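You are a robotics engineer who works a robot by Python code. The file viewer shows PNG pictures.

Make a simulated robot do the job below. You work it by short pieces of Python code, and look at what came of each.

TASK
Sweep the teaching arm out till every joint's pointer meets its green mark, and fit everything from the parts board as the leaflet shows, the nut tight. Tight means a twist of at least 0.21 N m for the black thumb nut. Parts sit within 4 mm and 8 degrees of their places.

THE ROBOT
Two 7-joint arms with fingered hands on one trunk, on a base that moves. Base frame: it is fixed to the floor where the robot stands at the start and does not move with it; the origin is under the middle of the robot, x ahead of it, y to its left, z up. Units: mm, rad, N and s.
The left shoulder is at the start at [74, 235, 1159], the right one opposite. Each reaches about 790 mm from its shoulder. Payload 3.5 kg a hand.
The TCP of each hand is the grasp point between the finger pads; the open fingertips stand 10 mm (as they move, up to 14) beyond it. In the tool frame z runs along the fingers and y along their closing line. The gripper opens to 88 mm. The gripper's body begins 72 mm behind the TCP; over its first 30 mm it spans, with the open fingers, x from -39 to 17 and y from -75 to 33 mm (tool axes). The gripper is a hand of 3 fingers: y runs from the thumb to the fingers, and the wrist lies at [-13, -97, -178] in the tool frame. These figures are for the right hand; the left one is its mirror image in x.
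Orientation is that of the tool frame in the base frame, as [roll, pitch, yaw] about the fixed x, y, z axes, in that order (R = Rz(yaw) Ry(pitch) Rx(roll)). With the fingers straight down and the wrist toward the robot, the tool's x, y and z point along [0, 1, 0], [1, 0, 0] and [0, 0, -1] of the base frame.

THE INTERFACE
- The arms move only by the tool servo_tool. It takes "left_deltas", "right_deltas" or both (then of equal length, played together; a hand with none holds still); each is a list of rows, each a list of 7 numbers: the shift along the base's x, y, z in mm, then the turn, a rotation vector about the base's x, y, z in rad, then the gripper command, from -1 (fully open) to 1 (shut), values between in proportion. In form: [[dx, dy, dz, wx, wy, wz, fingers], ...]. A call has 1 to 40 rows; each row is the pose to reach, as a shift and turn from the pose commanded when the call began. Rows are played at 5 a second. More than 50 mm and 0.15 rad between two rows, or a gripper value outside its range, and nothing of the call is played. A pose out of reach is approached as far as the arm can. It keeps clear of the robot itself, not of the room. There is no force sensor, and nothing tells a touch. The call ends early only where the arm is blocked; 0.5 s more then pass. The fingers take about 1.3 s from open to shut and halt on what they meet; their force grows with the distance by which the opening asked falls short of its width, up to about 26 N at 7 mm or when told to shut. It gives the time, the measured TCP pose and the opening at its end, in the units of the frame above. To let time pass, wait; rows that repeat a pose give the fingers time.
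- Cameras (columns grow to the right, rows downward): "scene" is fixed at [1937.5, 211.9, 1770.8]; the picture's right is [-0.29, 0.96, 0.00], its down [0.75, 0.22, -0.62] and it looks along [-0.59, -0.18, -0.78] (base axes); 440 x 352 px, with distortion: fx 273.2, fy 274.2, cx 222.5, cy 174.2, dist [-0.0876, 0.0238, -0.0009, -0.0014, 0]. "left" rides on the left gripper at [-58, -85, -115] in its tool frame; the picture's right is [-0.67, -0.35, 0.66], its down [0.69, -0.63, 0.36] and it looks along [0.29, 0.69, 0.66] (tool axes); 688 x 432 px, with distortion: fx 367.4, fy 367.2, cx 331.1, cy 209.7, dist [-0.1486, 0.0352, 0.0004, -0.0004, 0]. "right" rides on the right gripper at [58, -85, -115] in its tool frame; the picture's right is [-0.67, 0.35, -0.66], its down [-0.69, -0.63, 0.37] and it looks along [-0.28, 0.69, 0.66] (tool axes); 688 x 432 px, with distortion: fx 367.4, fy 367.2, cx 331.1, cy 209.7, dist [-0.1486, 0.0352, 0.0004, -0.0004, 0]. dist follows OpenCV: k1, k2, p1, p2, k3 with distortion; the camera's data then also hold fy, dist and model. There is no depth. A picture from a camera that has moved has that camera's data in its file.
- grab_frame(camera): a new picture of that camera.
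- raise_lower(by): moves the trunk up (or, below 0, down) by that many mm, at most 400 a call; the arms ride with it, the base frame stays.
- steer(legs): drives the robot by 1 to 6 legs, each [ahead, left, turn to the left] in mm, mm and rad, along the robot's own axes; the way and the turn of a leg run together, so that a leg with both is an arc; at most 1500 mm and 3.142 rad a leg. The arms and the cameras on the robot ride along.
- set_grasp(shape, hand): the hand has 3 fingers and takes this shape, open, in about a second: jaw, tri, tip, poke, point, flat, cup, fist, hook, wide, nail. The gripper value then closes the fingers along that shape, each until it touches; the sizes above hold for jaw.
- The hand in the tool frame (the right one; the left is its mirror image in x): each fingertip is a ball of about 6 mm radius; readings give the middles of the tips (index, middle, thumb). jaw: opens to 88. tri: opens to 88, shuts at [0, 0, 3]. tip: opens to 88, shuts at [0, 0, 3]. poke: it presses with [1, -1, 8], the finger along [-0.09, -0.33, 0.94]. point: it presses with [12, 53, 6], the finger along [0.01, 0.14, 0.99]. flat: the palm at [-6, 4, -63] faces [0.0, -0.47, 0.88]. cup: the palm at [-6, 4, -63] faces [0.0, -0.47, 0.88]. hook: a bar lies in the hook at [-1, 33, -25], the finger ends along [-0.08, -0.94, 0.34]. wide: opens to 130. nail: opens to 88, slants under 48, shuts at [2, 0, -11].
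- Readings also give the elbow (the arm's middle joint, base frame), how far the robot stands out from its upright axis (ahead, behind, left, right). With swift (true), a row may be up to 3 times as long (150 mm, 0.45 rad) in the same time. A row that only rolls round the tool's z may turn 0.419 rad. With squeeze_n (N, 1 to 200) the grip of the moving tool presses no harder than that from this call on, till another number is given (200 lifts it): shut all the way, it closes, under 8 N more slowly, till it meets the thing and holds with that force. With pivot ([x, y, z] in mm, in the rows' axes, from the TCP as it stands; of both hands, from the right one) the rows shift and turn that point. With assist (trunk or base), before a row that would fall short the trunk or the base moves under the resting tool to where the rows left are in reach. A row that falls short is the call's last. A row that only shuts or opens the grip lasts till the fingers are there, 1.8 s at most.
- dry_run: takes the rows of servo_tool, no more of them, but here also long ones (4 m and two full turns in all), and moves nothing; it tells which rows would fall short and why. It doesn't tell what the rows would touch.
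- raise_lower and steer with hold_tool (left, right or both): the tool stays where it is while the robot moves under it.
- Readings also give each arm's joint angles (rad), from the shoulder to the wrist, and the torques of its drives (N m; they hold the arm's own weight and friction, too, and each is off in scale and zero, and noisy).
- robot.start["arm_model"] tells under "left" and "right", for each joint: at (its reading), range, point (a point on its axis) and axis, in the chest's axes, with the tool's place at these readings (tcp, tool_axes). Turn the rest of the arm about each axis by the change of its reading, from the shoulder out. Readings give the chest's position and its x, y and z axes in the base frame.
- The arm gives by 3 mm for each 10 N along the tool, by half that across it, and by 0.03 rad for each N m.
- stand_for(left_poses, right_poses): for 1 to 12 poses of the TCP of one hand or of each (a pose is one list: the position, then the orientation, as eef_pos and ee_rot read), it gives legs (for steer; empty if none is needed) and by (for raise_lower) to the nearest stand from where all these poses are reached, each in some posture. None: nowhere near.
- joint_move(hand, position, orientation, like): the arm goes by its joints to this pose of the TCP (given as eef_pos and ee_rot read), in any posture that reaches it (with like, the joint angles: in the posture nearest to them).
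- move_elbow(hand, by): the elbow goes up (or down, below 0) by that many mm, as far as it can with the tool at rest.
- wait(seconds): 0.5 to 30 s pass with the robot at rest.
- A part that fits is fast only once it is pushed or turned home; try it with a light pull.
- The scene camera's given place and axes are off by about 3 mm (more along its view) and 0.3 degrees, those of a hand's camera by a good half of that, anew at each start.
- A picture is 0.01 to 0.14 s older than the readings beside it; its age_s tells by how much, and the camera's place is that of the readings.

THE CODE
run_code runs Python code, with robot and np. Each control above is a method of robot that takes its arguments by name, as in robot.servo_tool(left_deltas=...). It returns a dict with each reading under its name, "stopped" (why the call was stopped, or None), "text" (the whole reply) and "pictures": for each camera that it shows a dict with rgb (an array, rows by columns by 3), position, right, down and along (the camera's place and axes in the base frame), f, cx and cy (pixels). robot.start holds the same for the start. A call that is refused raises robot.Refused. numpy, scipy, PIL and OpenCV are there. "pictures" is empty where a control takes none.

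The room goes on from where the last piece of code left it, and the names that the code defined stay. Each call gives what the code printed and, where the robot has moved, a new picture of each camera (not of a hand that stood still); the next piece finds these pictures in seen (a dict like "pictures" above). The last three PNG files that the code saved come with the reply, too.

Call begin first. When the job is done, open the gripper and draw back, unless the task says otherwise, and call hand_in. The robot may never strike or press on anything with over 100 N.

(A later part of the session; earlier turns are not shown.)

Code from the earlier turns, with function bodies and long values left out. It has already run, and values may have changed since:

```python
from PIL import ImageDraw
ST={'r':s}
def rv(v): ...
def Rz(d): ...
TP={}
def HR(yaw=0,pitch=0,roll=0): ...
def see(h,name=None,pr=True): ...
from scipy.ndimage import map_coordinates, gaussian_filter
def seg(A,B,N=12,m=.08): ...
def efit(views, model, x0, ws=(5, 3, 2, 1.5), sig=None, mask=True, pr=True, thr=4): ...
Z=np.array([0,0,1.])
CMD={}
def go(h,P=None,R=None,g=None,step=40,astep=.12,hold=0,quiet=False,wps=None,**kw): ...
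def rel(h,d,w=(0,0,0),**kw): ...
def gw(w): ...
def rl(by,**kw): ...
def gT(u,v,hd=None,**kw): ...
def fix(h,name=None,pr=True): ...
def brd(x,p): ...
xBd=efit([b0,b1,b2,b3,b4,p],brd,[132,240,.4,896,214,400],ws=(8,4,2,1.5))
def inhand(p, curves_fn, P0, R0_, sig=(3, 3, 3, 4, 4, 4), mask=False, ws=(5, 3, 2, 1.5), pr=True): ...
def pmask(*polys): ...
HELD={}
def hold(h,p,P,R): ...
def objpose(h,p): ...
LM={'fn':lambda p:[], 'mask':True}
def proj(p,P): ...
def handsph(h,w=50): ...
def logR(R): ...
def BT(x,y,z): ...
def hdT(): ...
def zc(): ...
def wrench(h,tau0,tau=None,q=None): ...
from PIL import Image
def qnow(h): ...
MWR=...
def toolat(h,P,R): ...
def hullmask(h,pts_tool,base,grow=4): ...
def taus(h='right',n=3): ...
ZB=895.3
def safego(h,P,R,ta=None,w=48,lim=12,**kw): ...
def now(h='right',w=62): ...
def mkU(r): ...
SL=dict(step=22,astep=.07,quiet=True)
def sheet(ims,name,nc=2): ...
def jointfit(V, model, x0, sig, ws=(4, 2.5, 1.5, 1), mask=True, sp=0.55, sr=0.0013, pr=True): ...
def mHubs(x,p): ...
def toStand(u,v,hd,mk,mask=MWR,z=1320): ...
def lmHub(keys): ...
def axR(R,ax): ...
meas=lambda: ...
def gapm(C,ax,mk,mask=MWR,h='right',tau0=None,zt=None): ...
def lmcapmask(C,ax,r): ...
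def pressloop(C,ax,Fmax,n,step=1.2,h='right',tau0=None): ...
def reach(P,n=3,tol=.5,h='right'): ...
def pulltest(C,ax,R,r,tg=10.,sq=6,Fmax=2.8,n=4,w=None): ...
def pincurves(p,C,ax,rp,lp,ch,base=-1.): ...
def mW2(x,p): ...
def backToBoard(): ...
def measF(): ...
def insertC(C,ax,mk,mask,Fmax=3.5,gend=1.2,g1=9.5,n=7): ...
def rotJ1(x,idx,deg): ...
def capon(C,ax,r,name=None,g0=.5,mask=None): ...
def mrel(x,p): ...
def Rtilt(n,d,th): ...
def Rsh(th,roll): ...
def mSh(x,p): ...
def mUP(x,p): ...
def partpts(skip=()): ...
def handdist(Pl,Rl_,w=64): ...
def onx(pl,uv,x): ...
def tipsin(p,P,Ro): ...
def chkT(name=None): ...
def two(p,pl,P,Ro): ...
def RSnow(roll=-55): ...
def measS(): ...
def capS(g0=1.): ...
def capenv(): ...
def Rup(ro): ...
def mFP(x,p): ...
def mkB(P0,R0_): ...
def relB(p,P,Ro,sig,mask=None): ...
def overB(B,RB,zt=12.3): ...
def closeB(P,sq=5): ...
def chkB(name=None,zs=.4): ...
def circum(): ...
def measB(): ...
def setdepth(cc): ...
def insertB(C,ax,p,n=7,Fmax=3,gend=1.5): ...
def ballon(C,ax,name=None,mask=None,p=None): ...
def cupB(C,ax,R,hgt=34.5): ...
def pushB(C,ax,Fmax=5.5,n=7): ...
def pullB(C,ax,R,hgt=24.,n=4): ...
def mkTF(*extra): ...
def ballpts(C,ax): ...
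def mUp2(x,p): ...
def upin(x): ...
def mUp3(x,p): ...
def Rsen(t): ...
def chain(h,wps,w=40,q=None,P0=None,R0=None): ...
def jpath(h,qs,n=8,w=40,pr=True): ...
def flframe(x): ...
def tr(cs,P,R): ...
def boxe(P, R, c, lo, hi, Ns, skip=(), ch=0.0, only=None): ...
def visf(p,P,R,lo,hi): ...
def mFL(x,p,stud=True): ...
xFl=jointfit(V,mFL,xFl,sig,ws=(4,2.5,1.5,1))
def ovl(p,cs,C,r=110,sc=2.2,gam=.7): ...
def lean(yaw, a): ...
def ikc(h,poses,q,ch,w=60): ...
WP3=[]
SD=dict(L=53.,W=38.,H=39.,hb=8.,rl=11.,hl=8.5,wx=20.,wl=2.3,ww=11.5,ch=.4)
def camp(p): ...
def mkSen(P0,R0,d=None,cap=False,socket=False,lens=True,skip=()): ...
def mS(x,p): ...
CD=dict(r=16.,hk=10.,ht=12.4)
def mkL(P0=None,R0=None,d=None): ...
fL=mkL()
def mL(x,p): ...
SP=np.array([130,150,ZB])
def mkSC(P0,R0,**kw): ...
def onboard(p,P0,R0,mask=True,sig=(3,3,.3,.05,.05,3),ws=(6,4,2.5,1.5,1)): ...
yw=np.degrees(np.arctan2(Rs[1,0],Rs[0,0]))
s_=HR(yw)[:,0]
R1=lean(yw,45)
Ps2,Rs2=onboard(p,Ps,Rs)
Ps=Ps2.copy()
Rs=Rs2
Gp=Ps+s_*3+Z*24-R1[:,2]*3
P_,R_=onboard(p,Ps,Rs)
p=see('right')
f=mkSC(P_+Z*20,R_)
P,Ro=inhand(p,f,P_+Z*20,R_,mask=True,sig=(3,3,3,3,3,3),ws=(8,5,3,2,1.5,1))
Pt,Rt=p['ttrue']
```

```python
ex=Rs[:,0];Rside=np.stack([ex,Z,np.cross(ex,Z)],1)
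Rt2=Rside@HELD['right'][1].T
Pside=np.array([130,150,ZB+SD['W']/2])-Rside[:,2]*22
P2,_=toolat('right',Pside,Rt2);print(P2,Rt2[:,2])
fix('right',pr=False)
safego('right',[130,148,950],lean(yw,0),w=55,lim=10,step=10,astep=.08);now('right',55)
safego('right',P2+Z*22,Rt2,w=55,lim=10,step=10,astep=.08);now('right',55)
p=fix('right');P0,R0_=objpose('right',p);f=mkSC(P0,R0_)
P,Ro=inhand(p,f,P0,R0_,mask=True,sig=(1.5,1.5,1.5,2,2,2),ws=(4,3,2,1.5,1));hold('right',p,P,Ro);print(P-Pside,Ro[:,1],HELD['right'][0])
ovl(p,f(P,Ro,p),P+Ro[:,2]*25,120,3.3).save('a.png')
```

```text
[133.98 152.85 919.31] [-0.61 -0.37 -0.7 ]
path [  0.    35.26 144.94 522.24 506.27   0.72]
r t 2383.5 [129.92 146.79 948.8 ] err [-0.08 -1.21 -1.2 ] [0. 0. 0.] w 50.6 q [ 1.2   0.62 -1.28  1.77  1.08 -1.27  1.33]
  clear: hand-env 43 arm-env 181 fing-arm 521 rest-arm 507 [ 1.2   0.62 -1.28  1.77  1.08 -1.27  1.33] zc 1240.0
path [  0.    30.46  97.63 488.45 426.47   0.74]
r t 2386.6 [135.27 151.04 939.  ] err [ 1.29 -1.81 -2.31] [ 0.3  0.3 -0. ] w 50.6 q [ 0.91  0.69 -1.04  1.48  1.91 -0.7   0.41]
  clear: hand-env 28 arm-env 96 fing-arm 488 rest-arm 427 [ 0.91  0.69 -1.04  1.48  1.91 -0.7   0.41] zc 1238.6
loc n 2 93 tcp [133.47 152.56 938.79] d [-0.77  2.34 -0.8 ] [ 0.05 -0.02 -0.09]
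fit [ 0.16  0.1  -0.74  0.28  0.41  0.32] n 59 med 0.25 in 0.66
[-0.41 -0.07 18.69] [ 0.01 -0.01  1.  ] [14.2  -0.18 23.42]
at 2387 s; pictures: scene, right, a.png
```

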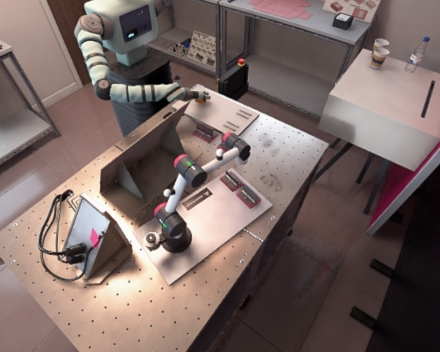

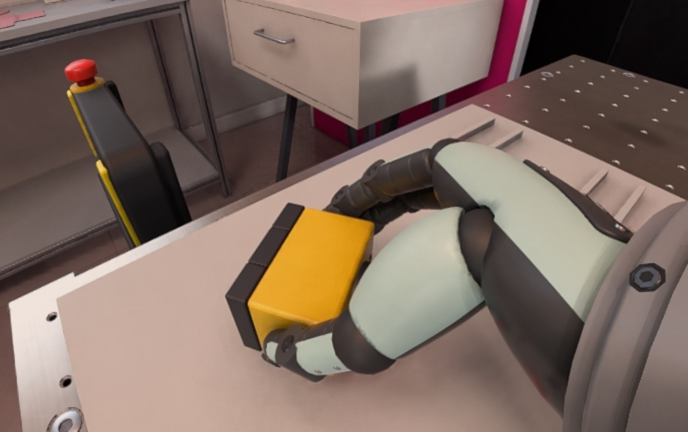

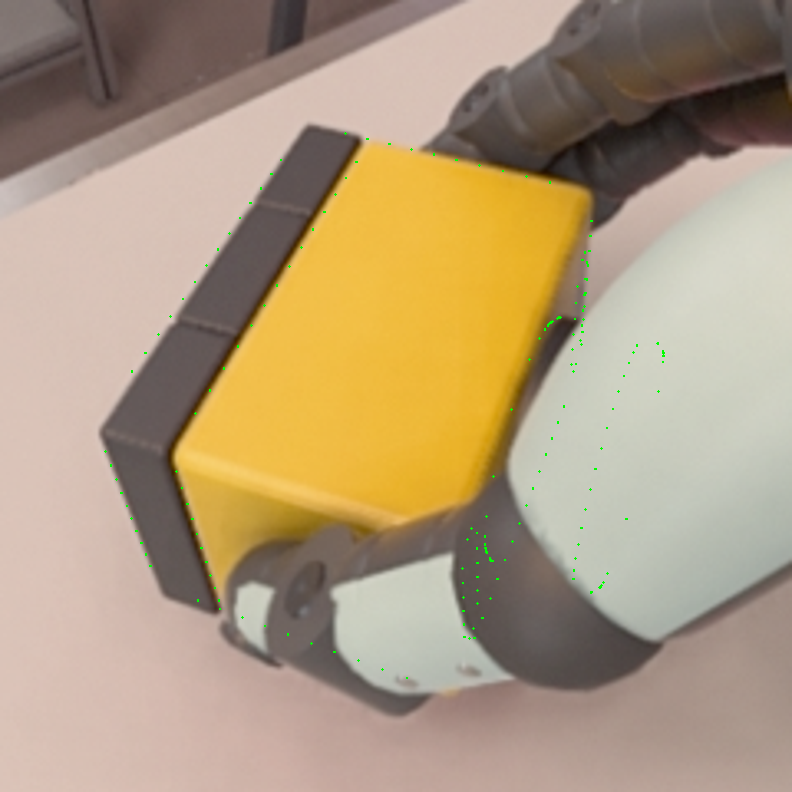

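```python
rel('right',(0,0,-14),step=4,hold=1,quiet=True);tau0=taus('right',2)[0]
for i in range(7):
    p=see('right',pr=False);P,Ro=objpose('right',p);Fv=wrench('right',tau0,taus('right',2)[0])[0];print(P-Pside,Fv.round(1))
    if Fv[2]<-1.2 or P[2]<Pside[2]-1.0: break
    rel('right',(0,0,-1.5),step=1,hold=1,quiet=True)
now('right',55)
go('right',g=gw(74),hold=2,quiet=True);rel('right',-Rt2[:,2]*70,step=10,quiet=True)
p=fix('right','sn6');f=mkSC(Pside,Rside)
Ps,Rs=inhand(p,f,Pside,Rside,mask=True,sig=(3,3,.5,.3,.3,3),ws=(6,4,2.5,1.5,1));print(Ps,Rs)
ovl(p,f(Ps,Rs,p),Ps+Rs[:,2]*25,100,3.3).save('a.png')
```

```text
[ 0.54 -0.64  4.23] [-0.3  0.1 -0.6]
[-0.12  0.38  4.14] [-0.3  0.1 -0.3]
[ 0.2  -0.34  1.67] [ 0.1 -0.2  0.1]
[-0.68 -0.6   0.7 ] [-0.1 -0.3 -0.7]
[-0.46 -0.86 -0.5 ] [ 0.5 -0.2 -0.8]
[ 0.06 -1.24 -1.04] [ 0.5  0.2 -4.8]
  clear: hand-env 8 arm-env 86 fing-arm 494 rest-arm 429 [ 0.87  0.66 -1.03  1.44  1.92 -0.69  0.35] zc 1238.6
loc n 2 73 tcp [177.29 178.36 965.9 ] d [-0.64  0.92 -1.4 ] [ 0.08 -0.1  -0.07]
fit [ 0.23 -1.95  0.78 -0.27  0.09  0.4 ] n 168 med 0.27 in 0.87
[111.4  136.68 914.72] [[-0.52  0.    0.85]
 [ 0.85  0.    0.52]
 [-0.    1.   -0.  ]]
at 2402 s; pictures: scene, right, a.png
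```

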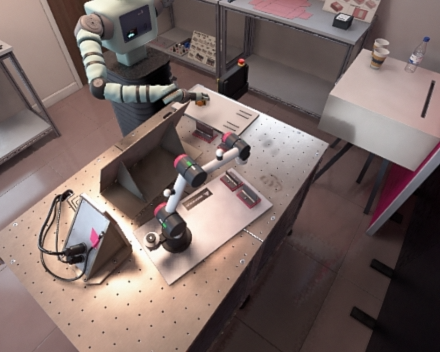

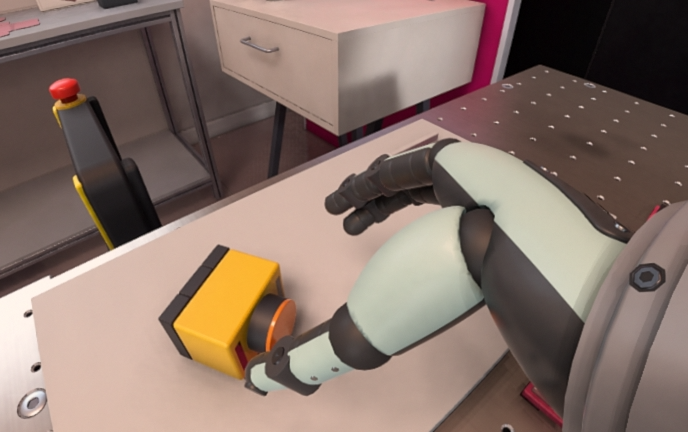

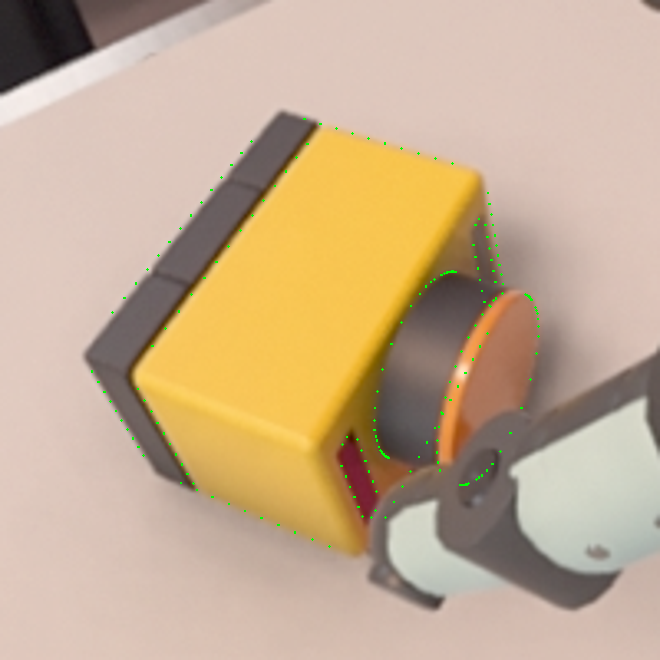

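```python
yw=np.degrees(np.arctan2(Rs[1,0],Rs[0,0]));R3=lean(yw,28)
Cs=Ps+Rs[:,2]*21
safego('right',Cs+[0,0,85],lean(yw,-10),w=74,lim=10,quiet=True);p=fix('right','sn7')
safego('right',Cs-R3[:,2]*80,R3,w=74,lim=10,quiet=True);p=fix('right','sn8')
R4=lean(yw-10,40)
safego('right',Cs-R4[:,2]*55,R4,w=74,lim=10,quiet=True);p=fix('right','sn9');now('right',74)
sheet([ovl(TP[k],mkSC(Ps,Rs)(Ps,Rs,TP[k]),Cs,85,3.3) for k in('sn7','sn8','sn9')],'a.png',3)
```

```text
path [  0.    59.66  87.85 446.81 401.95   0.7 ]
loc n 0 78 tcp [129.36 147.17 999.57] d [-0.44  1.21  0.4 ] [ 0.02  0.02 -0.07]
path [  0.    77.48 204.33 516.3  495.72   0.68]
loc n 0 51 tcp [ 96.91 129.28 987.33] d [-1.08 -0.11 -0.68] [-0.06  0.04 -0.07]
path [  0.    48.34 157.98 553.82 512.9    0.56]
loc n 0 80 tcp [ 96.06 132.54 957.2 ] d [-1.12  0.51  0.75] [ 0.05 -0.02  0.08]
  clear: hand-env 47 arm-env 156 fing-arm 555 rest-arm 535 [ 1.54  0.16 -1.65  1.52  1.34 -2.06  1.88] zc 1240.5
at 2407 s; pictures: scene, right, a.png
```

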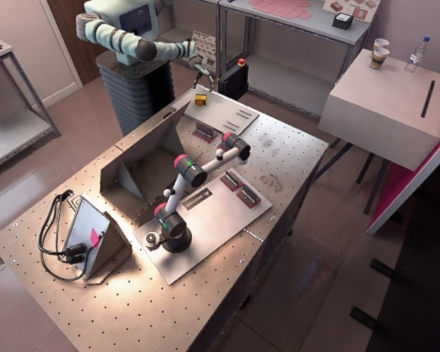

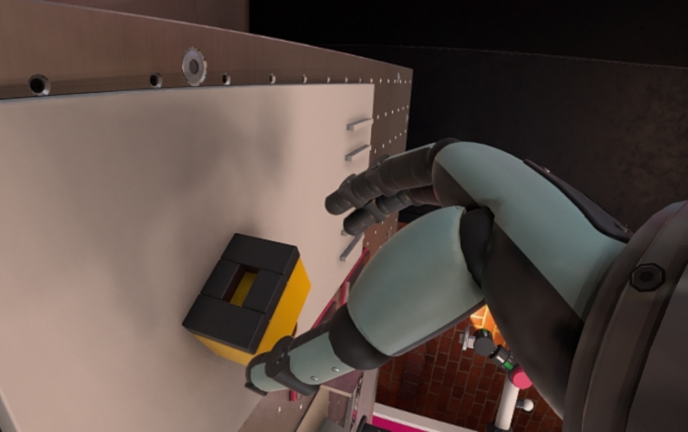

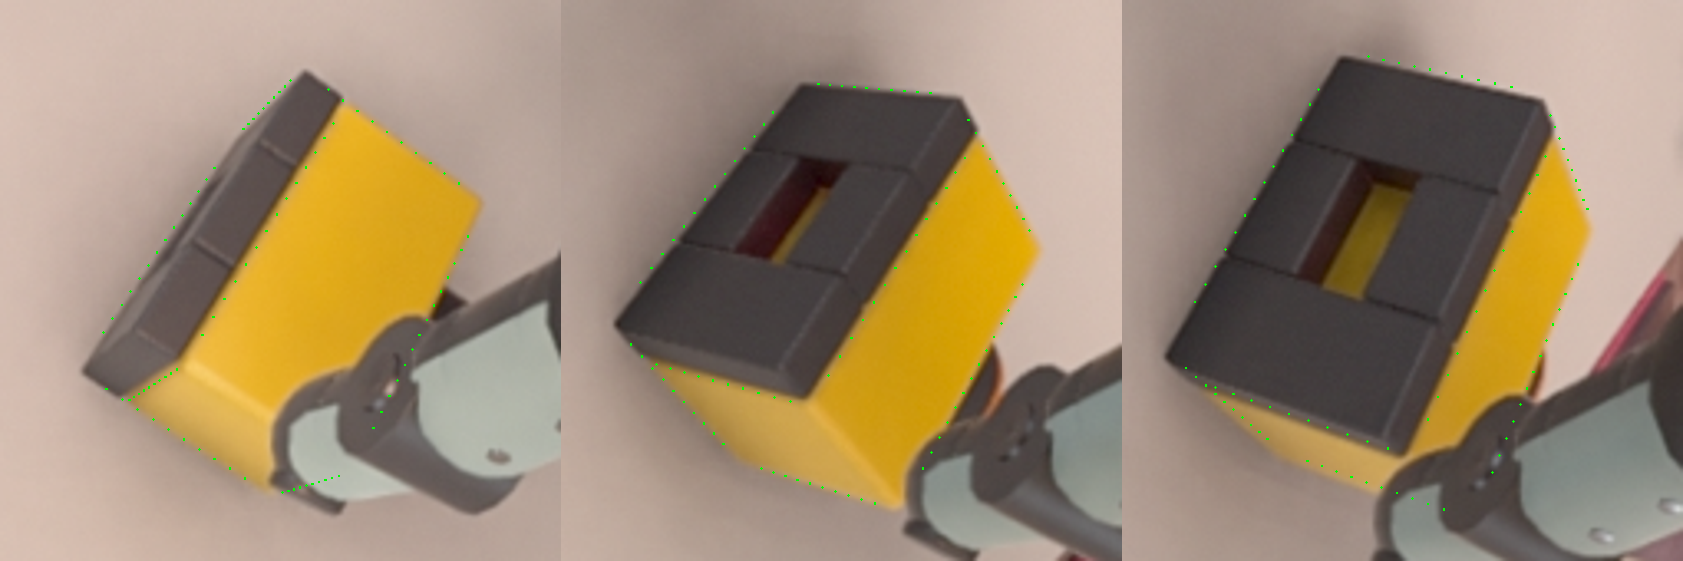

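```python
SD.update(sl=21.5,sw=11.3)
def mkS2(P0,R0,capv=False):
    f0=mkSen(P0,R0,lens=False)
    def f(P,R,p,d=None):
        d=d or SD;o=f0(P,R,p,d);c=R0.T@(camp(p)-P0)
        if c[2]<-25:
            a,b=d['sl']/2,d['sw']/2;W=d['W']/2
            o=o+tr([seg([-a,-b,0],[a,-b,0],7,.15),seg([-a,b,0],[a,b,0],7,.15),seg([a,-b,0],[a,b,0],4,.2),seg([-a,-b,0],[-a,b,0],4,.2)],P,R)
        return o
    return f
k2=['L','W','H','hb','sl','sw'];f2=mkS2(Ps,Rs)
def mS2(x,p):
    d=dict(SD);d.update(zip(k2,x[4:]));return f2(np.r_[x[:3]],Rz(x[3])@Rs,p,d)+brd(xBd,p)
V2=[TP[k] for k in('sn6','sn7','sn8','sn9')]
MO=MWR|pmask([(235,385),(235,350),(330,300),(352,290),(400,365),(320,400)])
x2=jointfit(V2,mS2,np.r_[Ps,0,[SD[k] for k in k2]],[2,2,1,2,1,1,2,2,2,2],ws=(3,2,1.5,1),mask=MO)
sheet([ovl(p,mS2(x2,p),Cs,75,3.6) for p in V2],'a.png',2)
```

```text
jfit [111.72 136.9  914.74  -0.21  55.55  37.14  41.94   9.17  21.17   9.69] n 615 med 0.13 in 0.88
[[-0.11 -0.17  0.12]
 [ 0.18 -0.16 -0.02]
 [ 0.07 -0.23  0.2 ]
 [-0.1   1.09  0.02]]
at 2407 s; pictures: a.png
```

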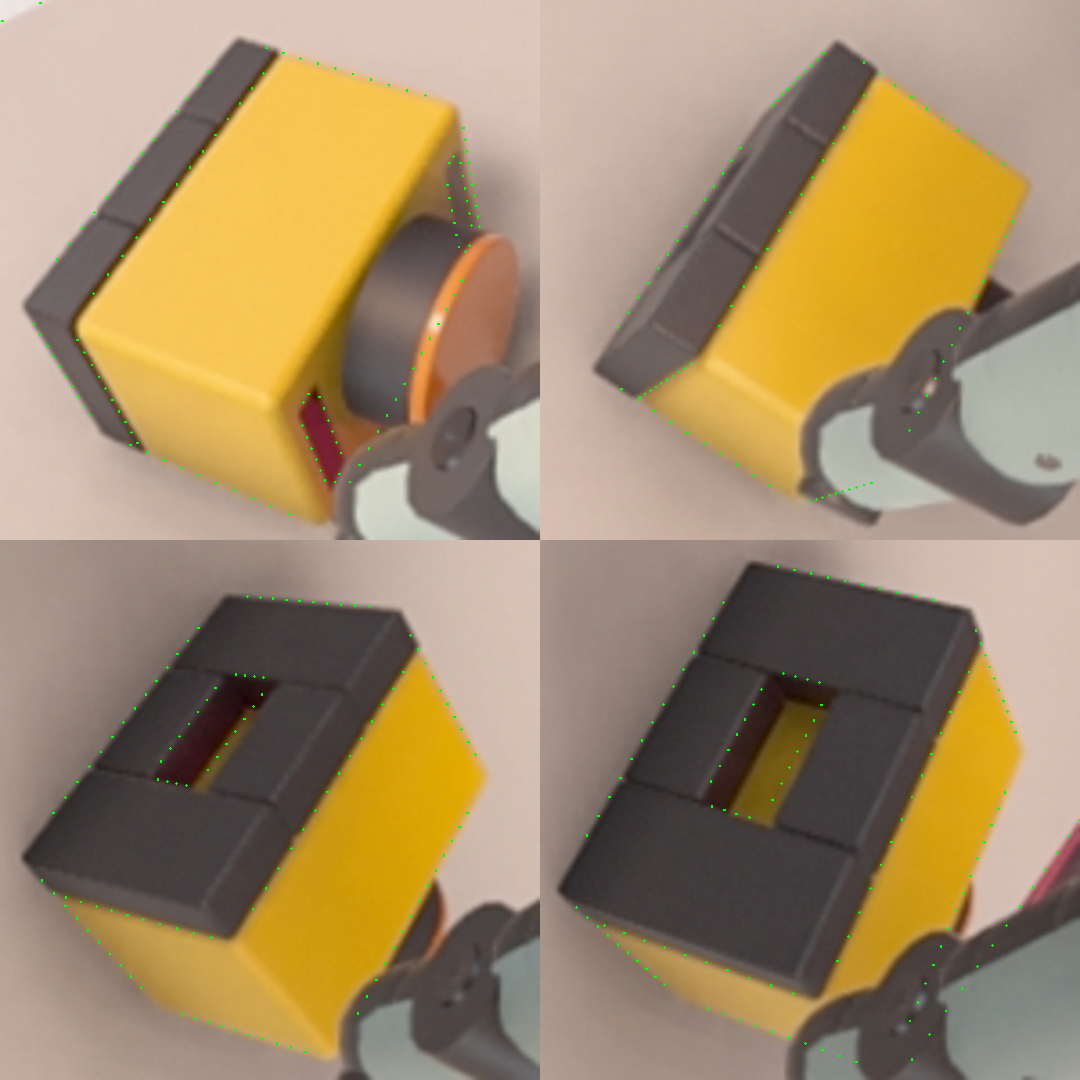

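```python
Ps,Rs=x2[:3].copy(),Rz(x2[3])@Rs
def rectify(p,P,R,hx,hy,sc=14,z=0,gam=.5,grid=5):
    xs=np.arange(-hx,hx,1/sc);ys=np.arange(-hy,hy,1/sc);X,Y=np.meshgrid(xs,ys)
    uv=proj(p,P+np.c_[X.ravel(),Y.ravel(),np.full(X.size,z)]@R.T)
    im=np.stack([map_coordinates(p['rgb'][...,c].astype(float),[uv[:,1],uv[:,0]],order=3,mode='nearest') for c in range(3)],-1).reshape(*X.shape,3)
    I=Image.fromarray((255*(np.clip(im,0,255)/255.)**gam).astype(np.uint8));d=ImageDraw.Draw(I)
    for x in np.arange(-(hx//grid)*grid,hx,grid):
        for y in np.arange(-(hy//grid)*grid,hy,grid):
            a,b=(x+hx)*sc,(y+hy)*sc;d.ellipse([a-1,b-1,a+1,b+1],fill=(0,255,0) if x or y else (255,0,0))
    return I
sheet([rectify(TP[k],Ps,Rs,32,22) for k in('sn9','sn8')],'a.png',1)
```

```text
at 2407 s; pictures: a.png
```

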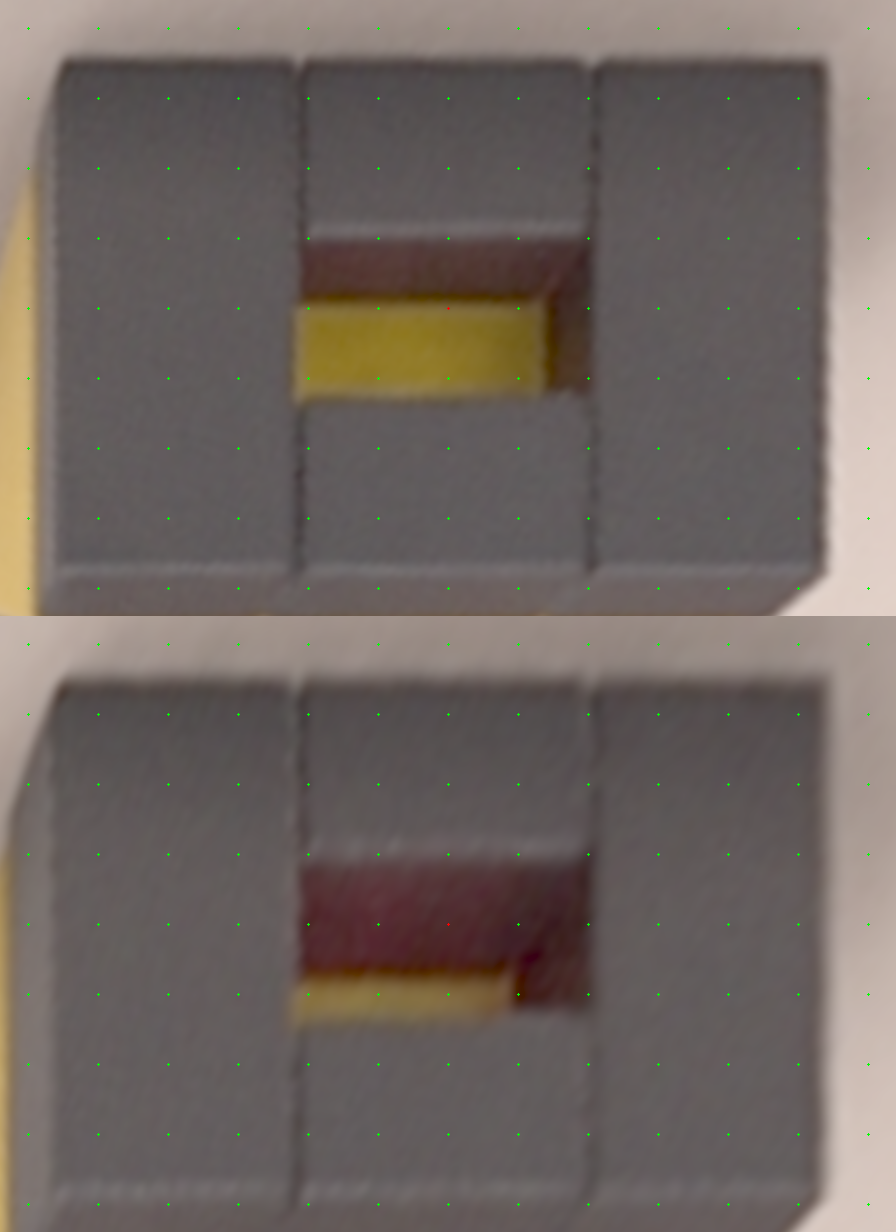

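```python
SD.update(L=55.4,W=37.1,H=41.9,hb=9.2,sl=21.2,sw=11.6)
yw=np.degrees(np.arctan2(Rs[1,0],Rs[0,0]));R3=lean(yw,28)
def mS3(x,p): return f2(np.r_[x[:3]],Rz(x[3])@Rs,p)+brd(xBd,p)
x3=jointfit(V2,mS3,np.r_[Ps+[0,0,.3],0],[2,2,1,2],ws=(1.5,1),mask=MO);Ps,Rs=x3[:3].copy(),Rz(x3[3])@Rs
Gp=Ps+Rs[:,2]*22.5+Z*.5-R3[:,2]*3
safego('right',Gp-R3[:,2]*50,R3,w=74,lim=10,quiet=True)
safego('right',Gp-R3[:,2]*20,R3,w=74,lim=3,step=10,quiet=True)
for i in range(3):
    p=fix('right',pr=False);f=mkS2(Ps,Rs);P_,R_=inhand(p,f,Ps,Rs,mask=MO,sig=(2,2,.7,.2,.2,1),ws=(4,2.5,1.5,1));e=Gp+(P_-Ps)-p['ttrue'][0];print('to go',e)
    if i and np.abs(e).max()<.8: break
    if i<2: rel('right',e,step=5,hold=1,quiet=True)
Pt,Rt=p['ttrue'];print((np.array(p['tips'])@Rt.T+Pt-P_)@R_);now('right',74)
ovl(p,f(P_,R_,p),Cs,110,3.5).save('a.png')
```

```text
jfit [111.63 136.77 914.83  -0.  ] n 623 med 0.13 in 0.87
[[-0.41 -0.34  0.07]
 [ 0.12 -0.03 -0.21]
 [ 0.08 -0.19  0.08]
 [-0.11  1.09 -0.14]]
path [  0.    49.59 161.95 549.72 509.63   0.59]
path [  0.    27.59 153.32 542.45 507.15   0.76]
fit [-0.06 -0.25 -0.18  0.22 -0.06 -0.17] n 87 med 0.19 in 0.82
to go [  7.25   4.99 -17.23]
fit [ 0.1  -0.45  0.09  0.1  -0.02 -0.07] n 75 med 0.26 in 0.73
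to go [ 0.57 -0.43 -0.32]
[[ 44.4   -2.63  15.04]
 [ 43.98   3.58  28.62]
 [-43.51   0.64  22.25]]
  clear: hand-env 9 arm-env 134 fing-arm 537 rest-arm 509 [ 1.42  0.41 -1.65  1.69  1.01 -1.62  1.64] zc 1239.5
at 2410 s; pictures: scene, right, a.png
```

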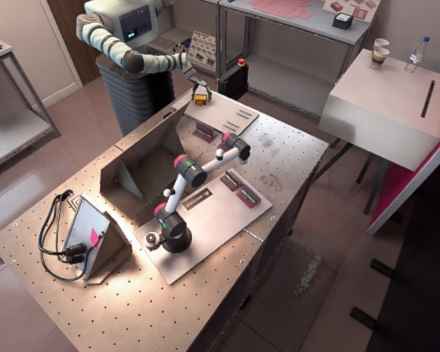

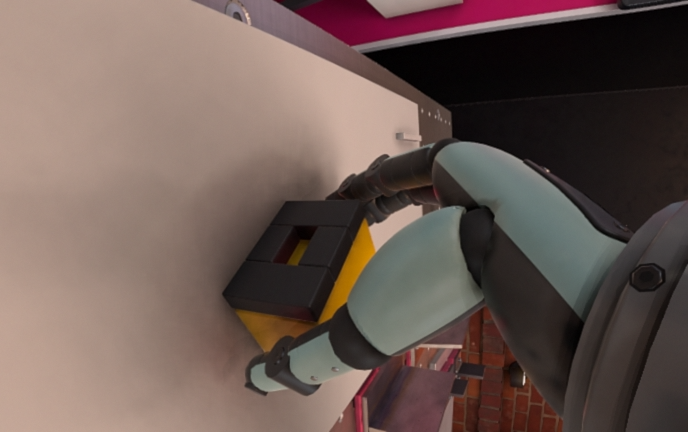

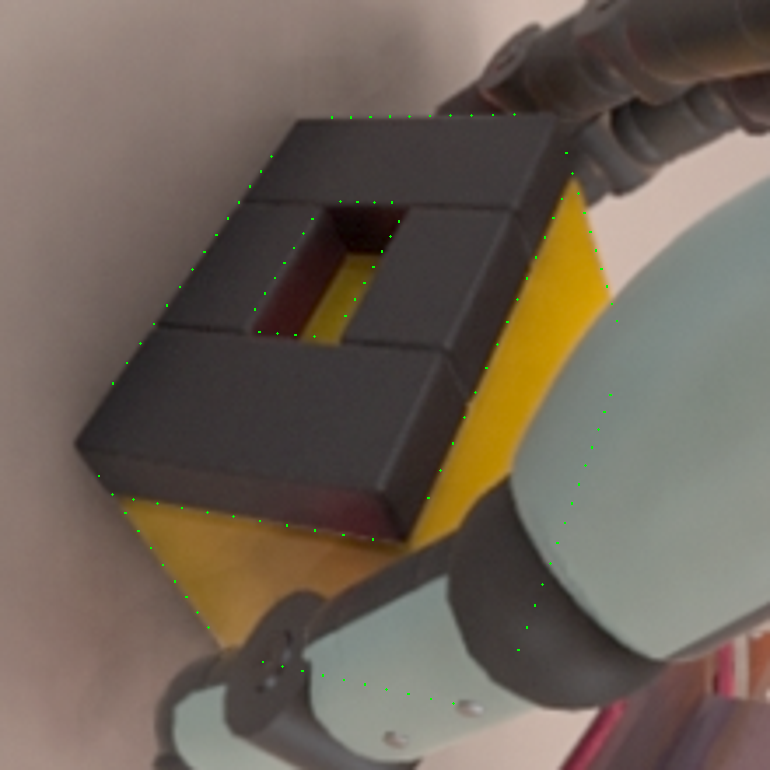

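```python
go('right',g=gw(62),hold=1,quiet=True)
go('right',g=1,squeeze_n=12,hold=2);rel('right',(0,0,20),step=5,hold=1,quiet=True)
p=see('right','sh0');f=mkS2(P_+Z*20,R_)
MO2=MWR|pmask([(255,385),(258,335),(300,318),(335,308),(352,290),(400,365),(320,400)])
P,Ro=inhand(p,f,P_+Z*20,R_,mask=MO2,sig=(3,3,3,3,3,3),ws=(8,5,3,2,1.5,1));hold('right',p,P,Ro);print(P,Ro[:,2],HELD['right'])
Pt,Rt=p['ttrue'];print((np.array(p['tips'])@Rt.T+Pt-P)@Ro)
ovl(p,f(P,Ro,p),P+Ro[:,2]*15,90,4.5,gam=.5).save('a.png');rectify(p,P,Ro,32,22).save('b.png')
```

```text
r t 2412.9 [129.78 146.32 916.  ] err [ 0.59 -1.39 -2.31] [ 0.  -0.1  0. ] w 50.5 q [ 1.42  0.41 -1.65  1.69  1.01 -1.62  1.64]
loc n 0 49 tcp [128.98 148.5  938.74] d [-1.14  0.11  0.41] [ 0.01  0.04 -0.04]
fit [ 0.32 -0.2   0.53  0.24  0.47  0.35] n 73 med 0.12 in 0.78
[112.05 136.12 935.44] [ 0.85  0.52 -0.01] (array([20.01, -1.82, -6.87]), array([[ 0.  , -0.47, -0.88],
       [ 1.  , -0.01,  0.01],
       [-0.01, -0.88,  0.47]]))
[[ 31.29  -3.2   16.72]
 [ 32.15   3.76  29.22]
 [-31.62   0.93  21.9 ]]
at 2415 s; pictures: scene, right, a.png, b.png
```

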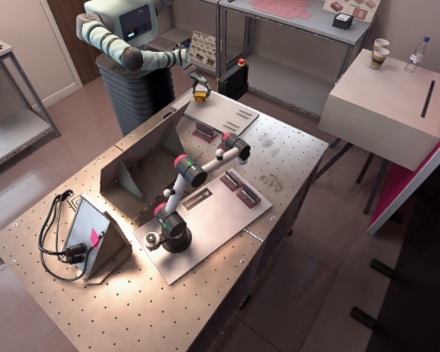

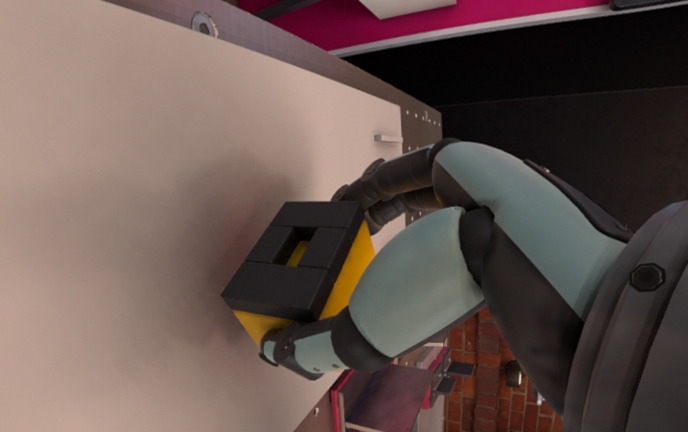

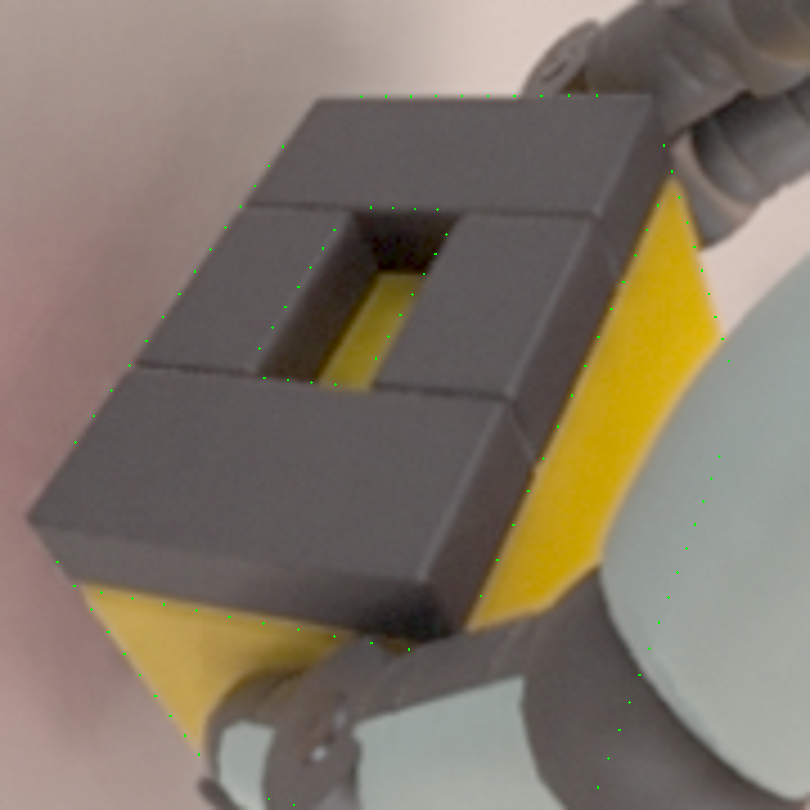

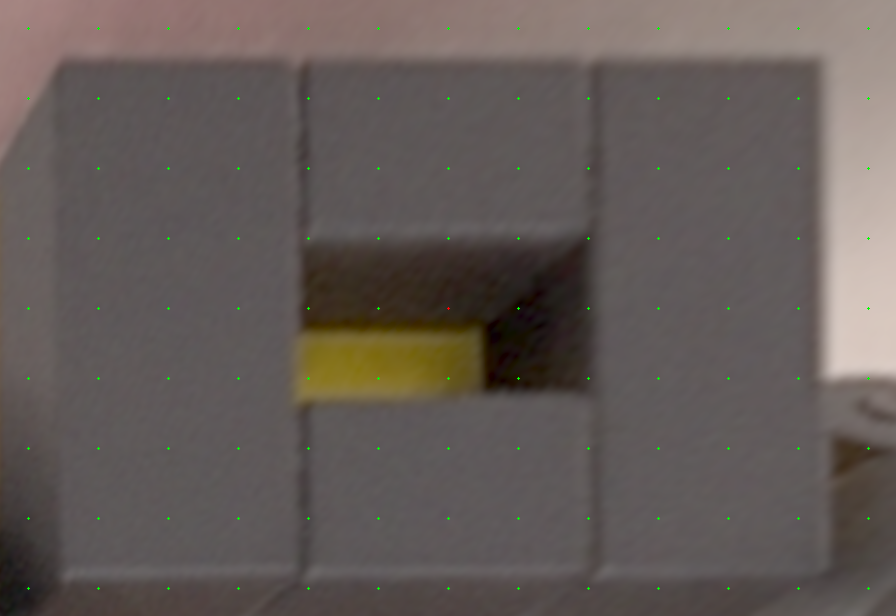

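```python
H0=(HELD['right'][0].copy(),HELD['right'][1].copy())
def senm(name=None,pr=True,mask=None,sig=(1,1,1,1.5,1.5,1.5)):
    p=see('right',name,pr=False);P0,R0_=objpose('right',p);f=mkS2(P0,R0_)
    P,Ro=inhand(p,f,P0,R0_,mask=MO2 if mask is None else mask,sig=sig,ws=(3,2,1.5,1),pr=pr);Pt,Rt=p['ttrue'];t,Rh=Rt.T@(P-Pt),Rt.T@Ro
    p['curves']=f(P,Ro,p);p['obj']=(P,Ro)
    if pr: print(' in hand',t,'shift',t-H0[0],'turn',np.degrees(logR(Rh@H0[1].T)),'w',ST['r']['right_grip_width'])
    return p
fix('right',pr=False)
safego('right',[140,140,1020],lean(115,10),w=55,lim=15,**SL)
safego('right',[250,110,1150],HR(95),w=55,lim=30,**SL)
safego('right',BT(450,-270,zc()-10),HR(hdT()-15),w=55,lim=30,**SL);now('right',55)
LM['fn']=lambda p:[];p=senm()
rl(1280-zc());p=senm()
```

```text
path [  0.    41.31 168.79 516.04 497.13   0.61]
path [  0.   129.66 265.99 473.91 486.61   0.32]
path [  0.   181.43 334.51 423.53 448.01   0.31]
  clear: hand-env 190 arm-env 356 fing-arm 424 rest-arm 448 [ 1.77  1.52 -1.27  2.13  1.96 -1.77  1.83] zc 1239.2
fit [ 0.52 -0.03 -0.04  1.41  2.31 -0.1 ] n 77 med 0.25 in 0.77
 in hand [19.5  -1.71 -6.83] shift [-0.51  0.11  0.03] turn [-0.76  2.6   0.09] w 51.2
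chest [ 131.56 -351.59 1282.5 ] 1.7 [-356.0, 99.0] [510.0, 265.0, 530.0, 552.0] None [-108.62  114.62 1363.7 ] [ 401.59  115.77 1265.5 ]
fit [ 0.37 -0.1  -0.6   0.77  0.17  0.43] n 78 med 0.25 in 0.79
 in hand [19.62 -1.82 -6.27] shift [-0.39  0.01  0.6 ] turn [-0.69  0.36 -0.43] w 51.6
at 2423 s; pictures: scene, right, left
```

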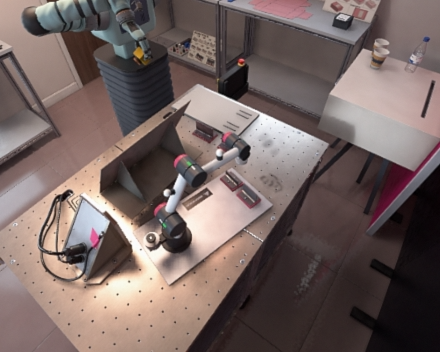

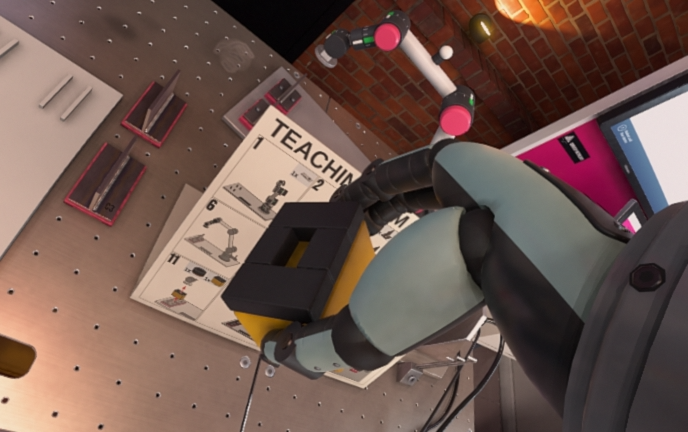

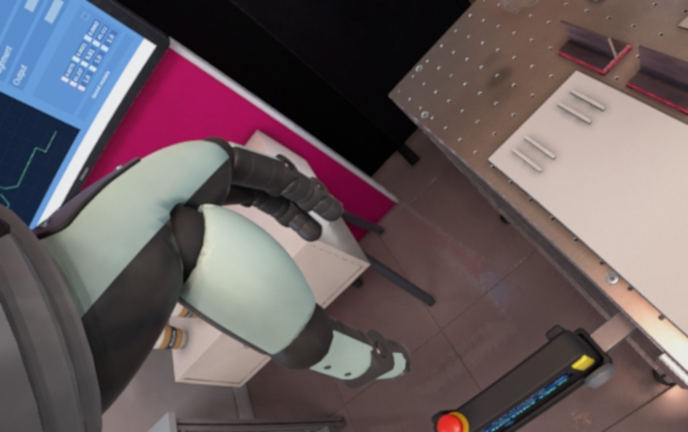

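```python
gT(130,-420,90);gT(300,-420,180);gT(300,-262,180);print(zc(),hdT(),CMD['right'][0],qnow('right'))
p=senm()
RS=Rsen(28)
WPb=WP3[::-1][1:]+[(np.array([350,540,1100.]),RS)]
chain('right',WPb,w=56)
```

```text
base [647.4, -754.6, 1.215] None t 2424.7
  T [ 134.77 -422.14] 90.1
base [803.6, -806.7, 2.807] None t 2430.1
  T [ 299.32 -416.23] 181.3
base [857.6, -661.7, 2.786] None t 2432.4
  T [ 299.12 -261.51] 180.1
1282.7 180.12604172344734 [-149.25    5.69 1267.3 ] [ 1.67  1.48 -1.18  2.09  1.95 -1.8   1.83]
fit [ 0.03 -0.05 -0.24  0.56  0.67  0.58] n 71 med 0.26 in 0.69
 in hand [20.05 -1.86 -6.63] shift [ 0.04 -0.04  0.24] turn [-0.79 -0.37 -0.58] w 51.0
[-142.   68. 1250.] [  0.   370.19 292.19 768.8  463.98   0.43] [ 1.59  1.56 -1.19  2.02  2.   -1.83  1.46]
[-106.  178. 1220.] [  0.   334.25 267.06 662.96 430.35   0.5 ] [ 1.48  1.68 -1.22  1.91  2.07 -1.94  0.83]
[ -38.  287. 1190.] [  0.   267.22 237.93 547.63 393.66   0.6 ] [ 1.33  1.84 -1.28  1.87  2.07 -1.97  0.19]
[  55.  384. 1160.] [  0.   223.5  219.84 429.43 370.31   0.56] [ 1.18  2.01 -1.42  1.86  1.97 -1.9  -0.5 ]
[ 165.  465. 1130.] [  0.   168.38 212.13 280.4  332.94   0.44] [ 1.04  2.13 -1.64  1.81  1.78 -1.75 -1.18]
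[ 285.  522. 1110.] [  0.   138.62 160.74 137.29 195.71   0.4 ] [ 0.9   2.16 -1.89  1.69  1.6  -1.59 -1.8 ]
[ 350.  540. 1100.] [  0.   123.35 122.45  73.79 136.92   0.41] [ 0.82  2.12 -2.02  1.61  1.51 -1.48 -2.07]
at 2432 s; pictures: scene, right, left
```

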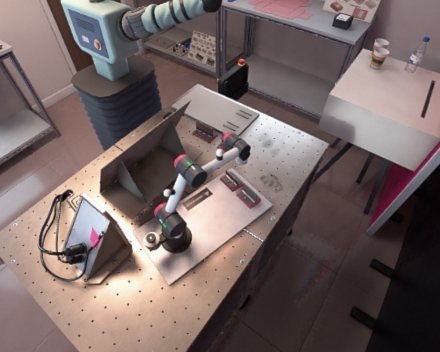

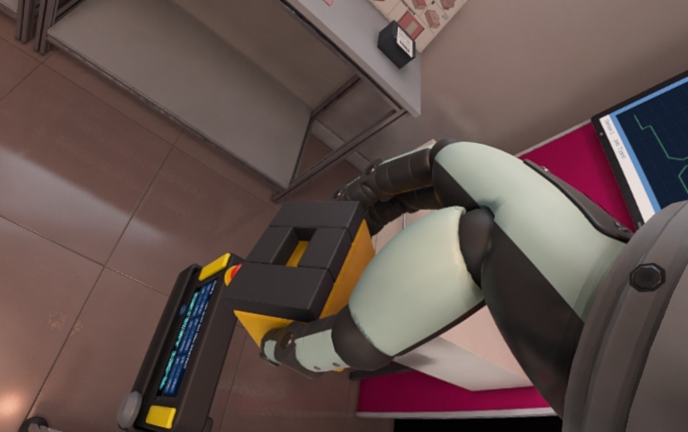

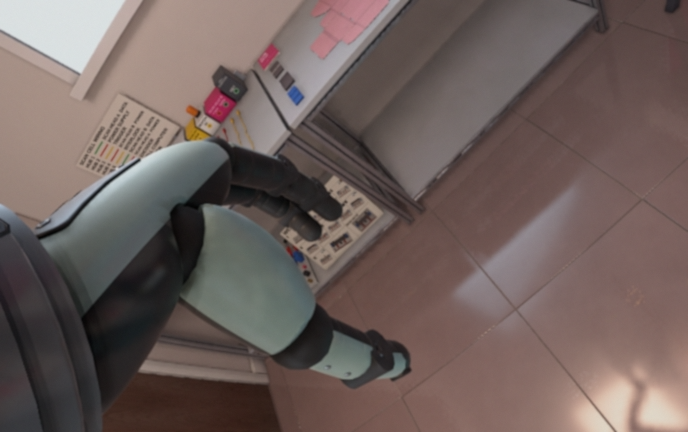

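```python
for P,R in WPb:
    safego('right',P,R,w=56,lim=40,**SL);now('right',56)
p=senm('sp0')
ovl(p,p['curves']+mFL(xFl,p),p['obj'][0],150,2.8,gam=.5).save('a.png')
```

```text
path [  0.   370.19 292.19 768.8  463.98   0.43]
  clear: hand-env 371 arm-env 292 fing-arm 769 rest-arm 464 [ 1.6   1.55 -1.19  2.02  2.   -1.84  1.48] zc 1282.8
path [  0.   334.25 266.5  662.96 429.52   0.5 ]
  clear: hand-env 337 arm-env 266 fing-arm 663 rest-arm 429 [ 1.47  1.67 -1.2   1.9   2.08 -1.95  0.83] zc 1282.8
path [  0.   267.22 236.58 547.63 391.57   0.6 ]
  clear: hand-env 267 arm-env 235 fing-arm 548 rest-arm 390 [ 1.31  1.83 -1.25  1.87  2.08 -1.98  0.2 ] zc 1282.2
path [  0.   223.5  217.89 429.43 367.22   0.56]
  clear: hand-env 223 arm-env 218 fing-arm 430 rest-arm 367 [ 1.12  2.   -1.36  1.85  1.98 -1.91 -0.48] zc 1282.2
path [  0.   168.38 212.14 280.4  332.94   0.44]
  clear: hand-env 169 arm-env 211 fing-arm 282 rest-arm 334 [ 1.05  2.12 -1.65  1.81  1.79 -1.77 -1.16] zc 1284.1
path [  0.   138.62 160.1  137.29 195.71   0.4 ]
  clear: hand-env 138 arm-env 161 fing-arm 137 rest-arm 195 [ 0.86  2.15 -1.85  1.69  1.61 -1.59 -1.79] zc 1283.0
path [  0.   123.35 122.48  73.79 136.92   0.41]
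  clear: hand-env 125 arm-env 123 fing-arm 74 rest-arm 137 [ 0.82  2.12 -2.02  1.62  1.52 -1.51 -2.06] zc 1282.0
fit [ 0.87 -0.75 -0.4   1.07  1.06  0.85] n 78 med 0.20 in 0.77
 in hand [19.41 -0.8  -7.14] shift [-0.6   1.02 -0.27] turn [1.35 0.78 0.73] w 49.3
at 2448 s; pictures: scene, right, a.png
```

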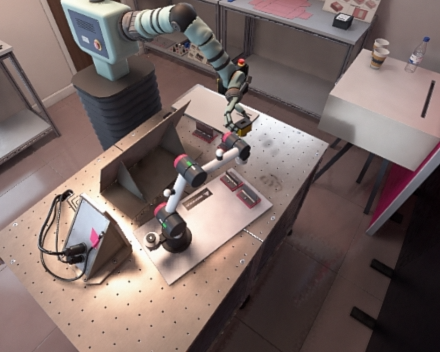

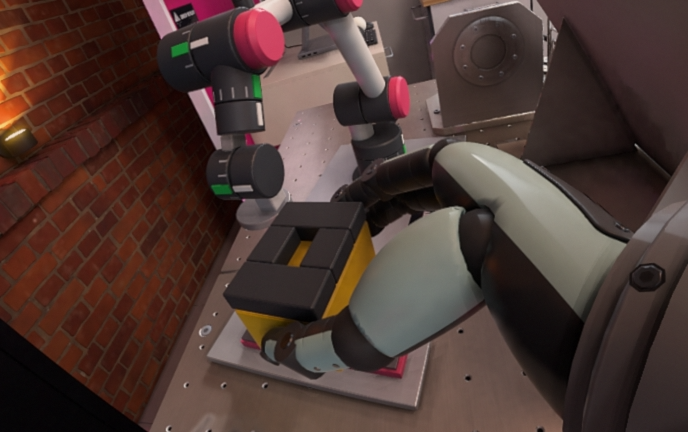

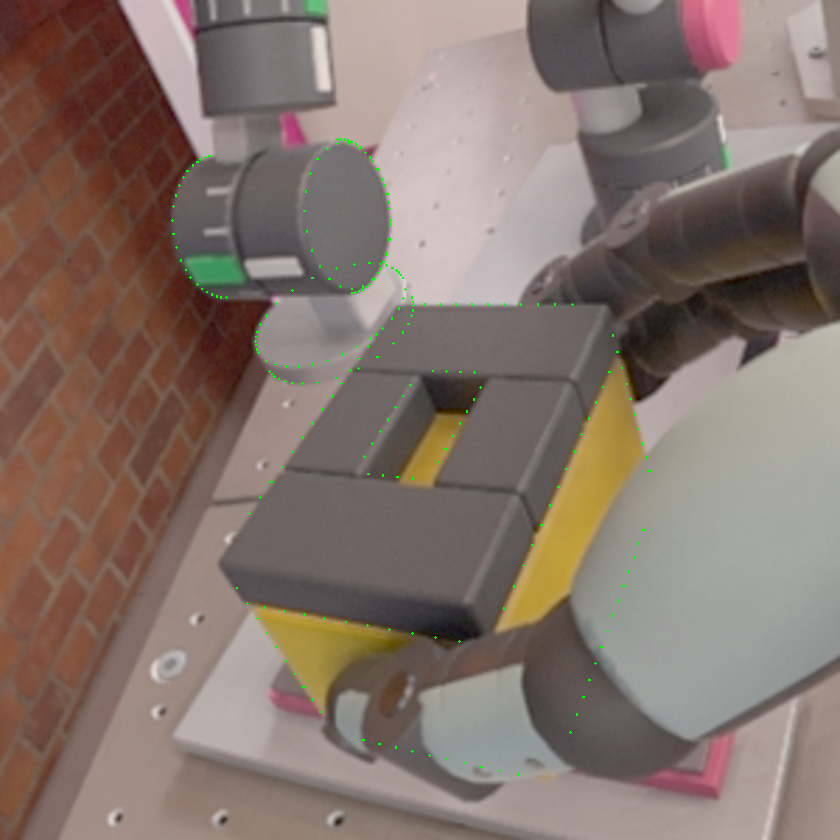

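```python
def mkS3(P0,R0,hide=False):
    def f(P,R,p,d=None):
        d=d or SD;L,W,H,hb=d['L']/2,d['W']/2,d['H'],d['hb'];a,b=d['sl']/2,d['sw']/2;c=.3
        cs=[seg([-L,-W+c,c],[L,-W+c,c],16,.06),seg([L-c,-W,c],[L-c,W,c],12,.06),          # far edges of the dark face
            seg([-L,W,hb],[L,W,hb],16,.06),seg([-L,-W,hb],[-L,W*.45,hb],10,.08),             # dark/yellow line
            seg([-L+c,-W+c,0],[-L+c,-W+c,H*.8],10,.06),seg([L-c,W-c,hb],[L-c,W-c,H*.72],7,.1),  # upright outline
            seg([-a,b,0],[a*.3,b,0],8,.1),seg([-a,-b*.0,0],[-a,b,0],4,.2)]                  # near rims of the socket
        return tr(cs,P,R)
    return f
P,Ro=p['obj'];f=mkS3(P,Ro)
def mS4(x,p):
    d=dict(SD);d.update(hb=x[6],sl=x[7],sw=x[8]);return f(P+x[:3],rv(np.radians(x[3:6]))@Ro,p,d)
x4=efit([p],mS4,np.r_[np.zeros(6),9,21.2,11.8],ws=(3,2,1.5,1),sig=[1,1,1,2,2,2,1,.5,.5],mask=MO2)
ovl(p,mS4(x4,p),P+Ro[:,2]*12,90,5,gam=.5).save('a.png')
Pt,Rt=p['ttrue'];Pn,Rn=P+x4[:3],rv(np.radians(x4[3:6]))@Ro;print(Rt.T@(Pn-Pt),(np.array(p['tips'])@Rt.T+Pt-Pn)@Rn,Rn[:,2])
rectify(p,Pn,Rn,32,22).save('b.png')
```

```text
fit [-0.36 -0.23  0.02  0.33 -0.45 -0.07  8.62 22.42 12.1 ] n 78 med 0.12 in 0.96
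[19.29 -1.09 -7.42] [[ 32.06  -2.7   15.48]
 [ 32.13   4.87  28.43]
 [-31.3    0.02  22.45]] [-0.    0.03 -1.  ]
at 2448 s; pictures: a.png, b.png
```

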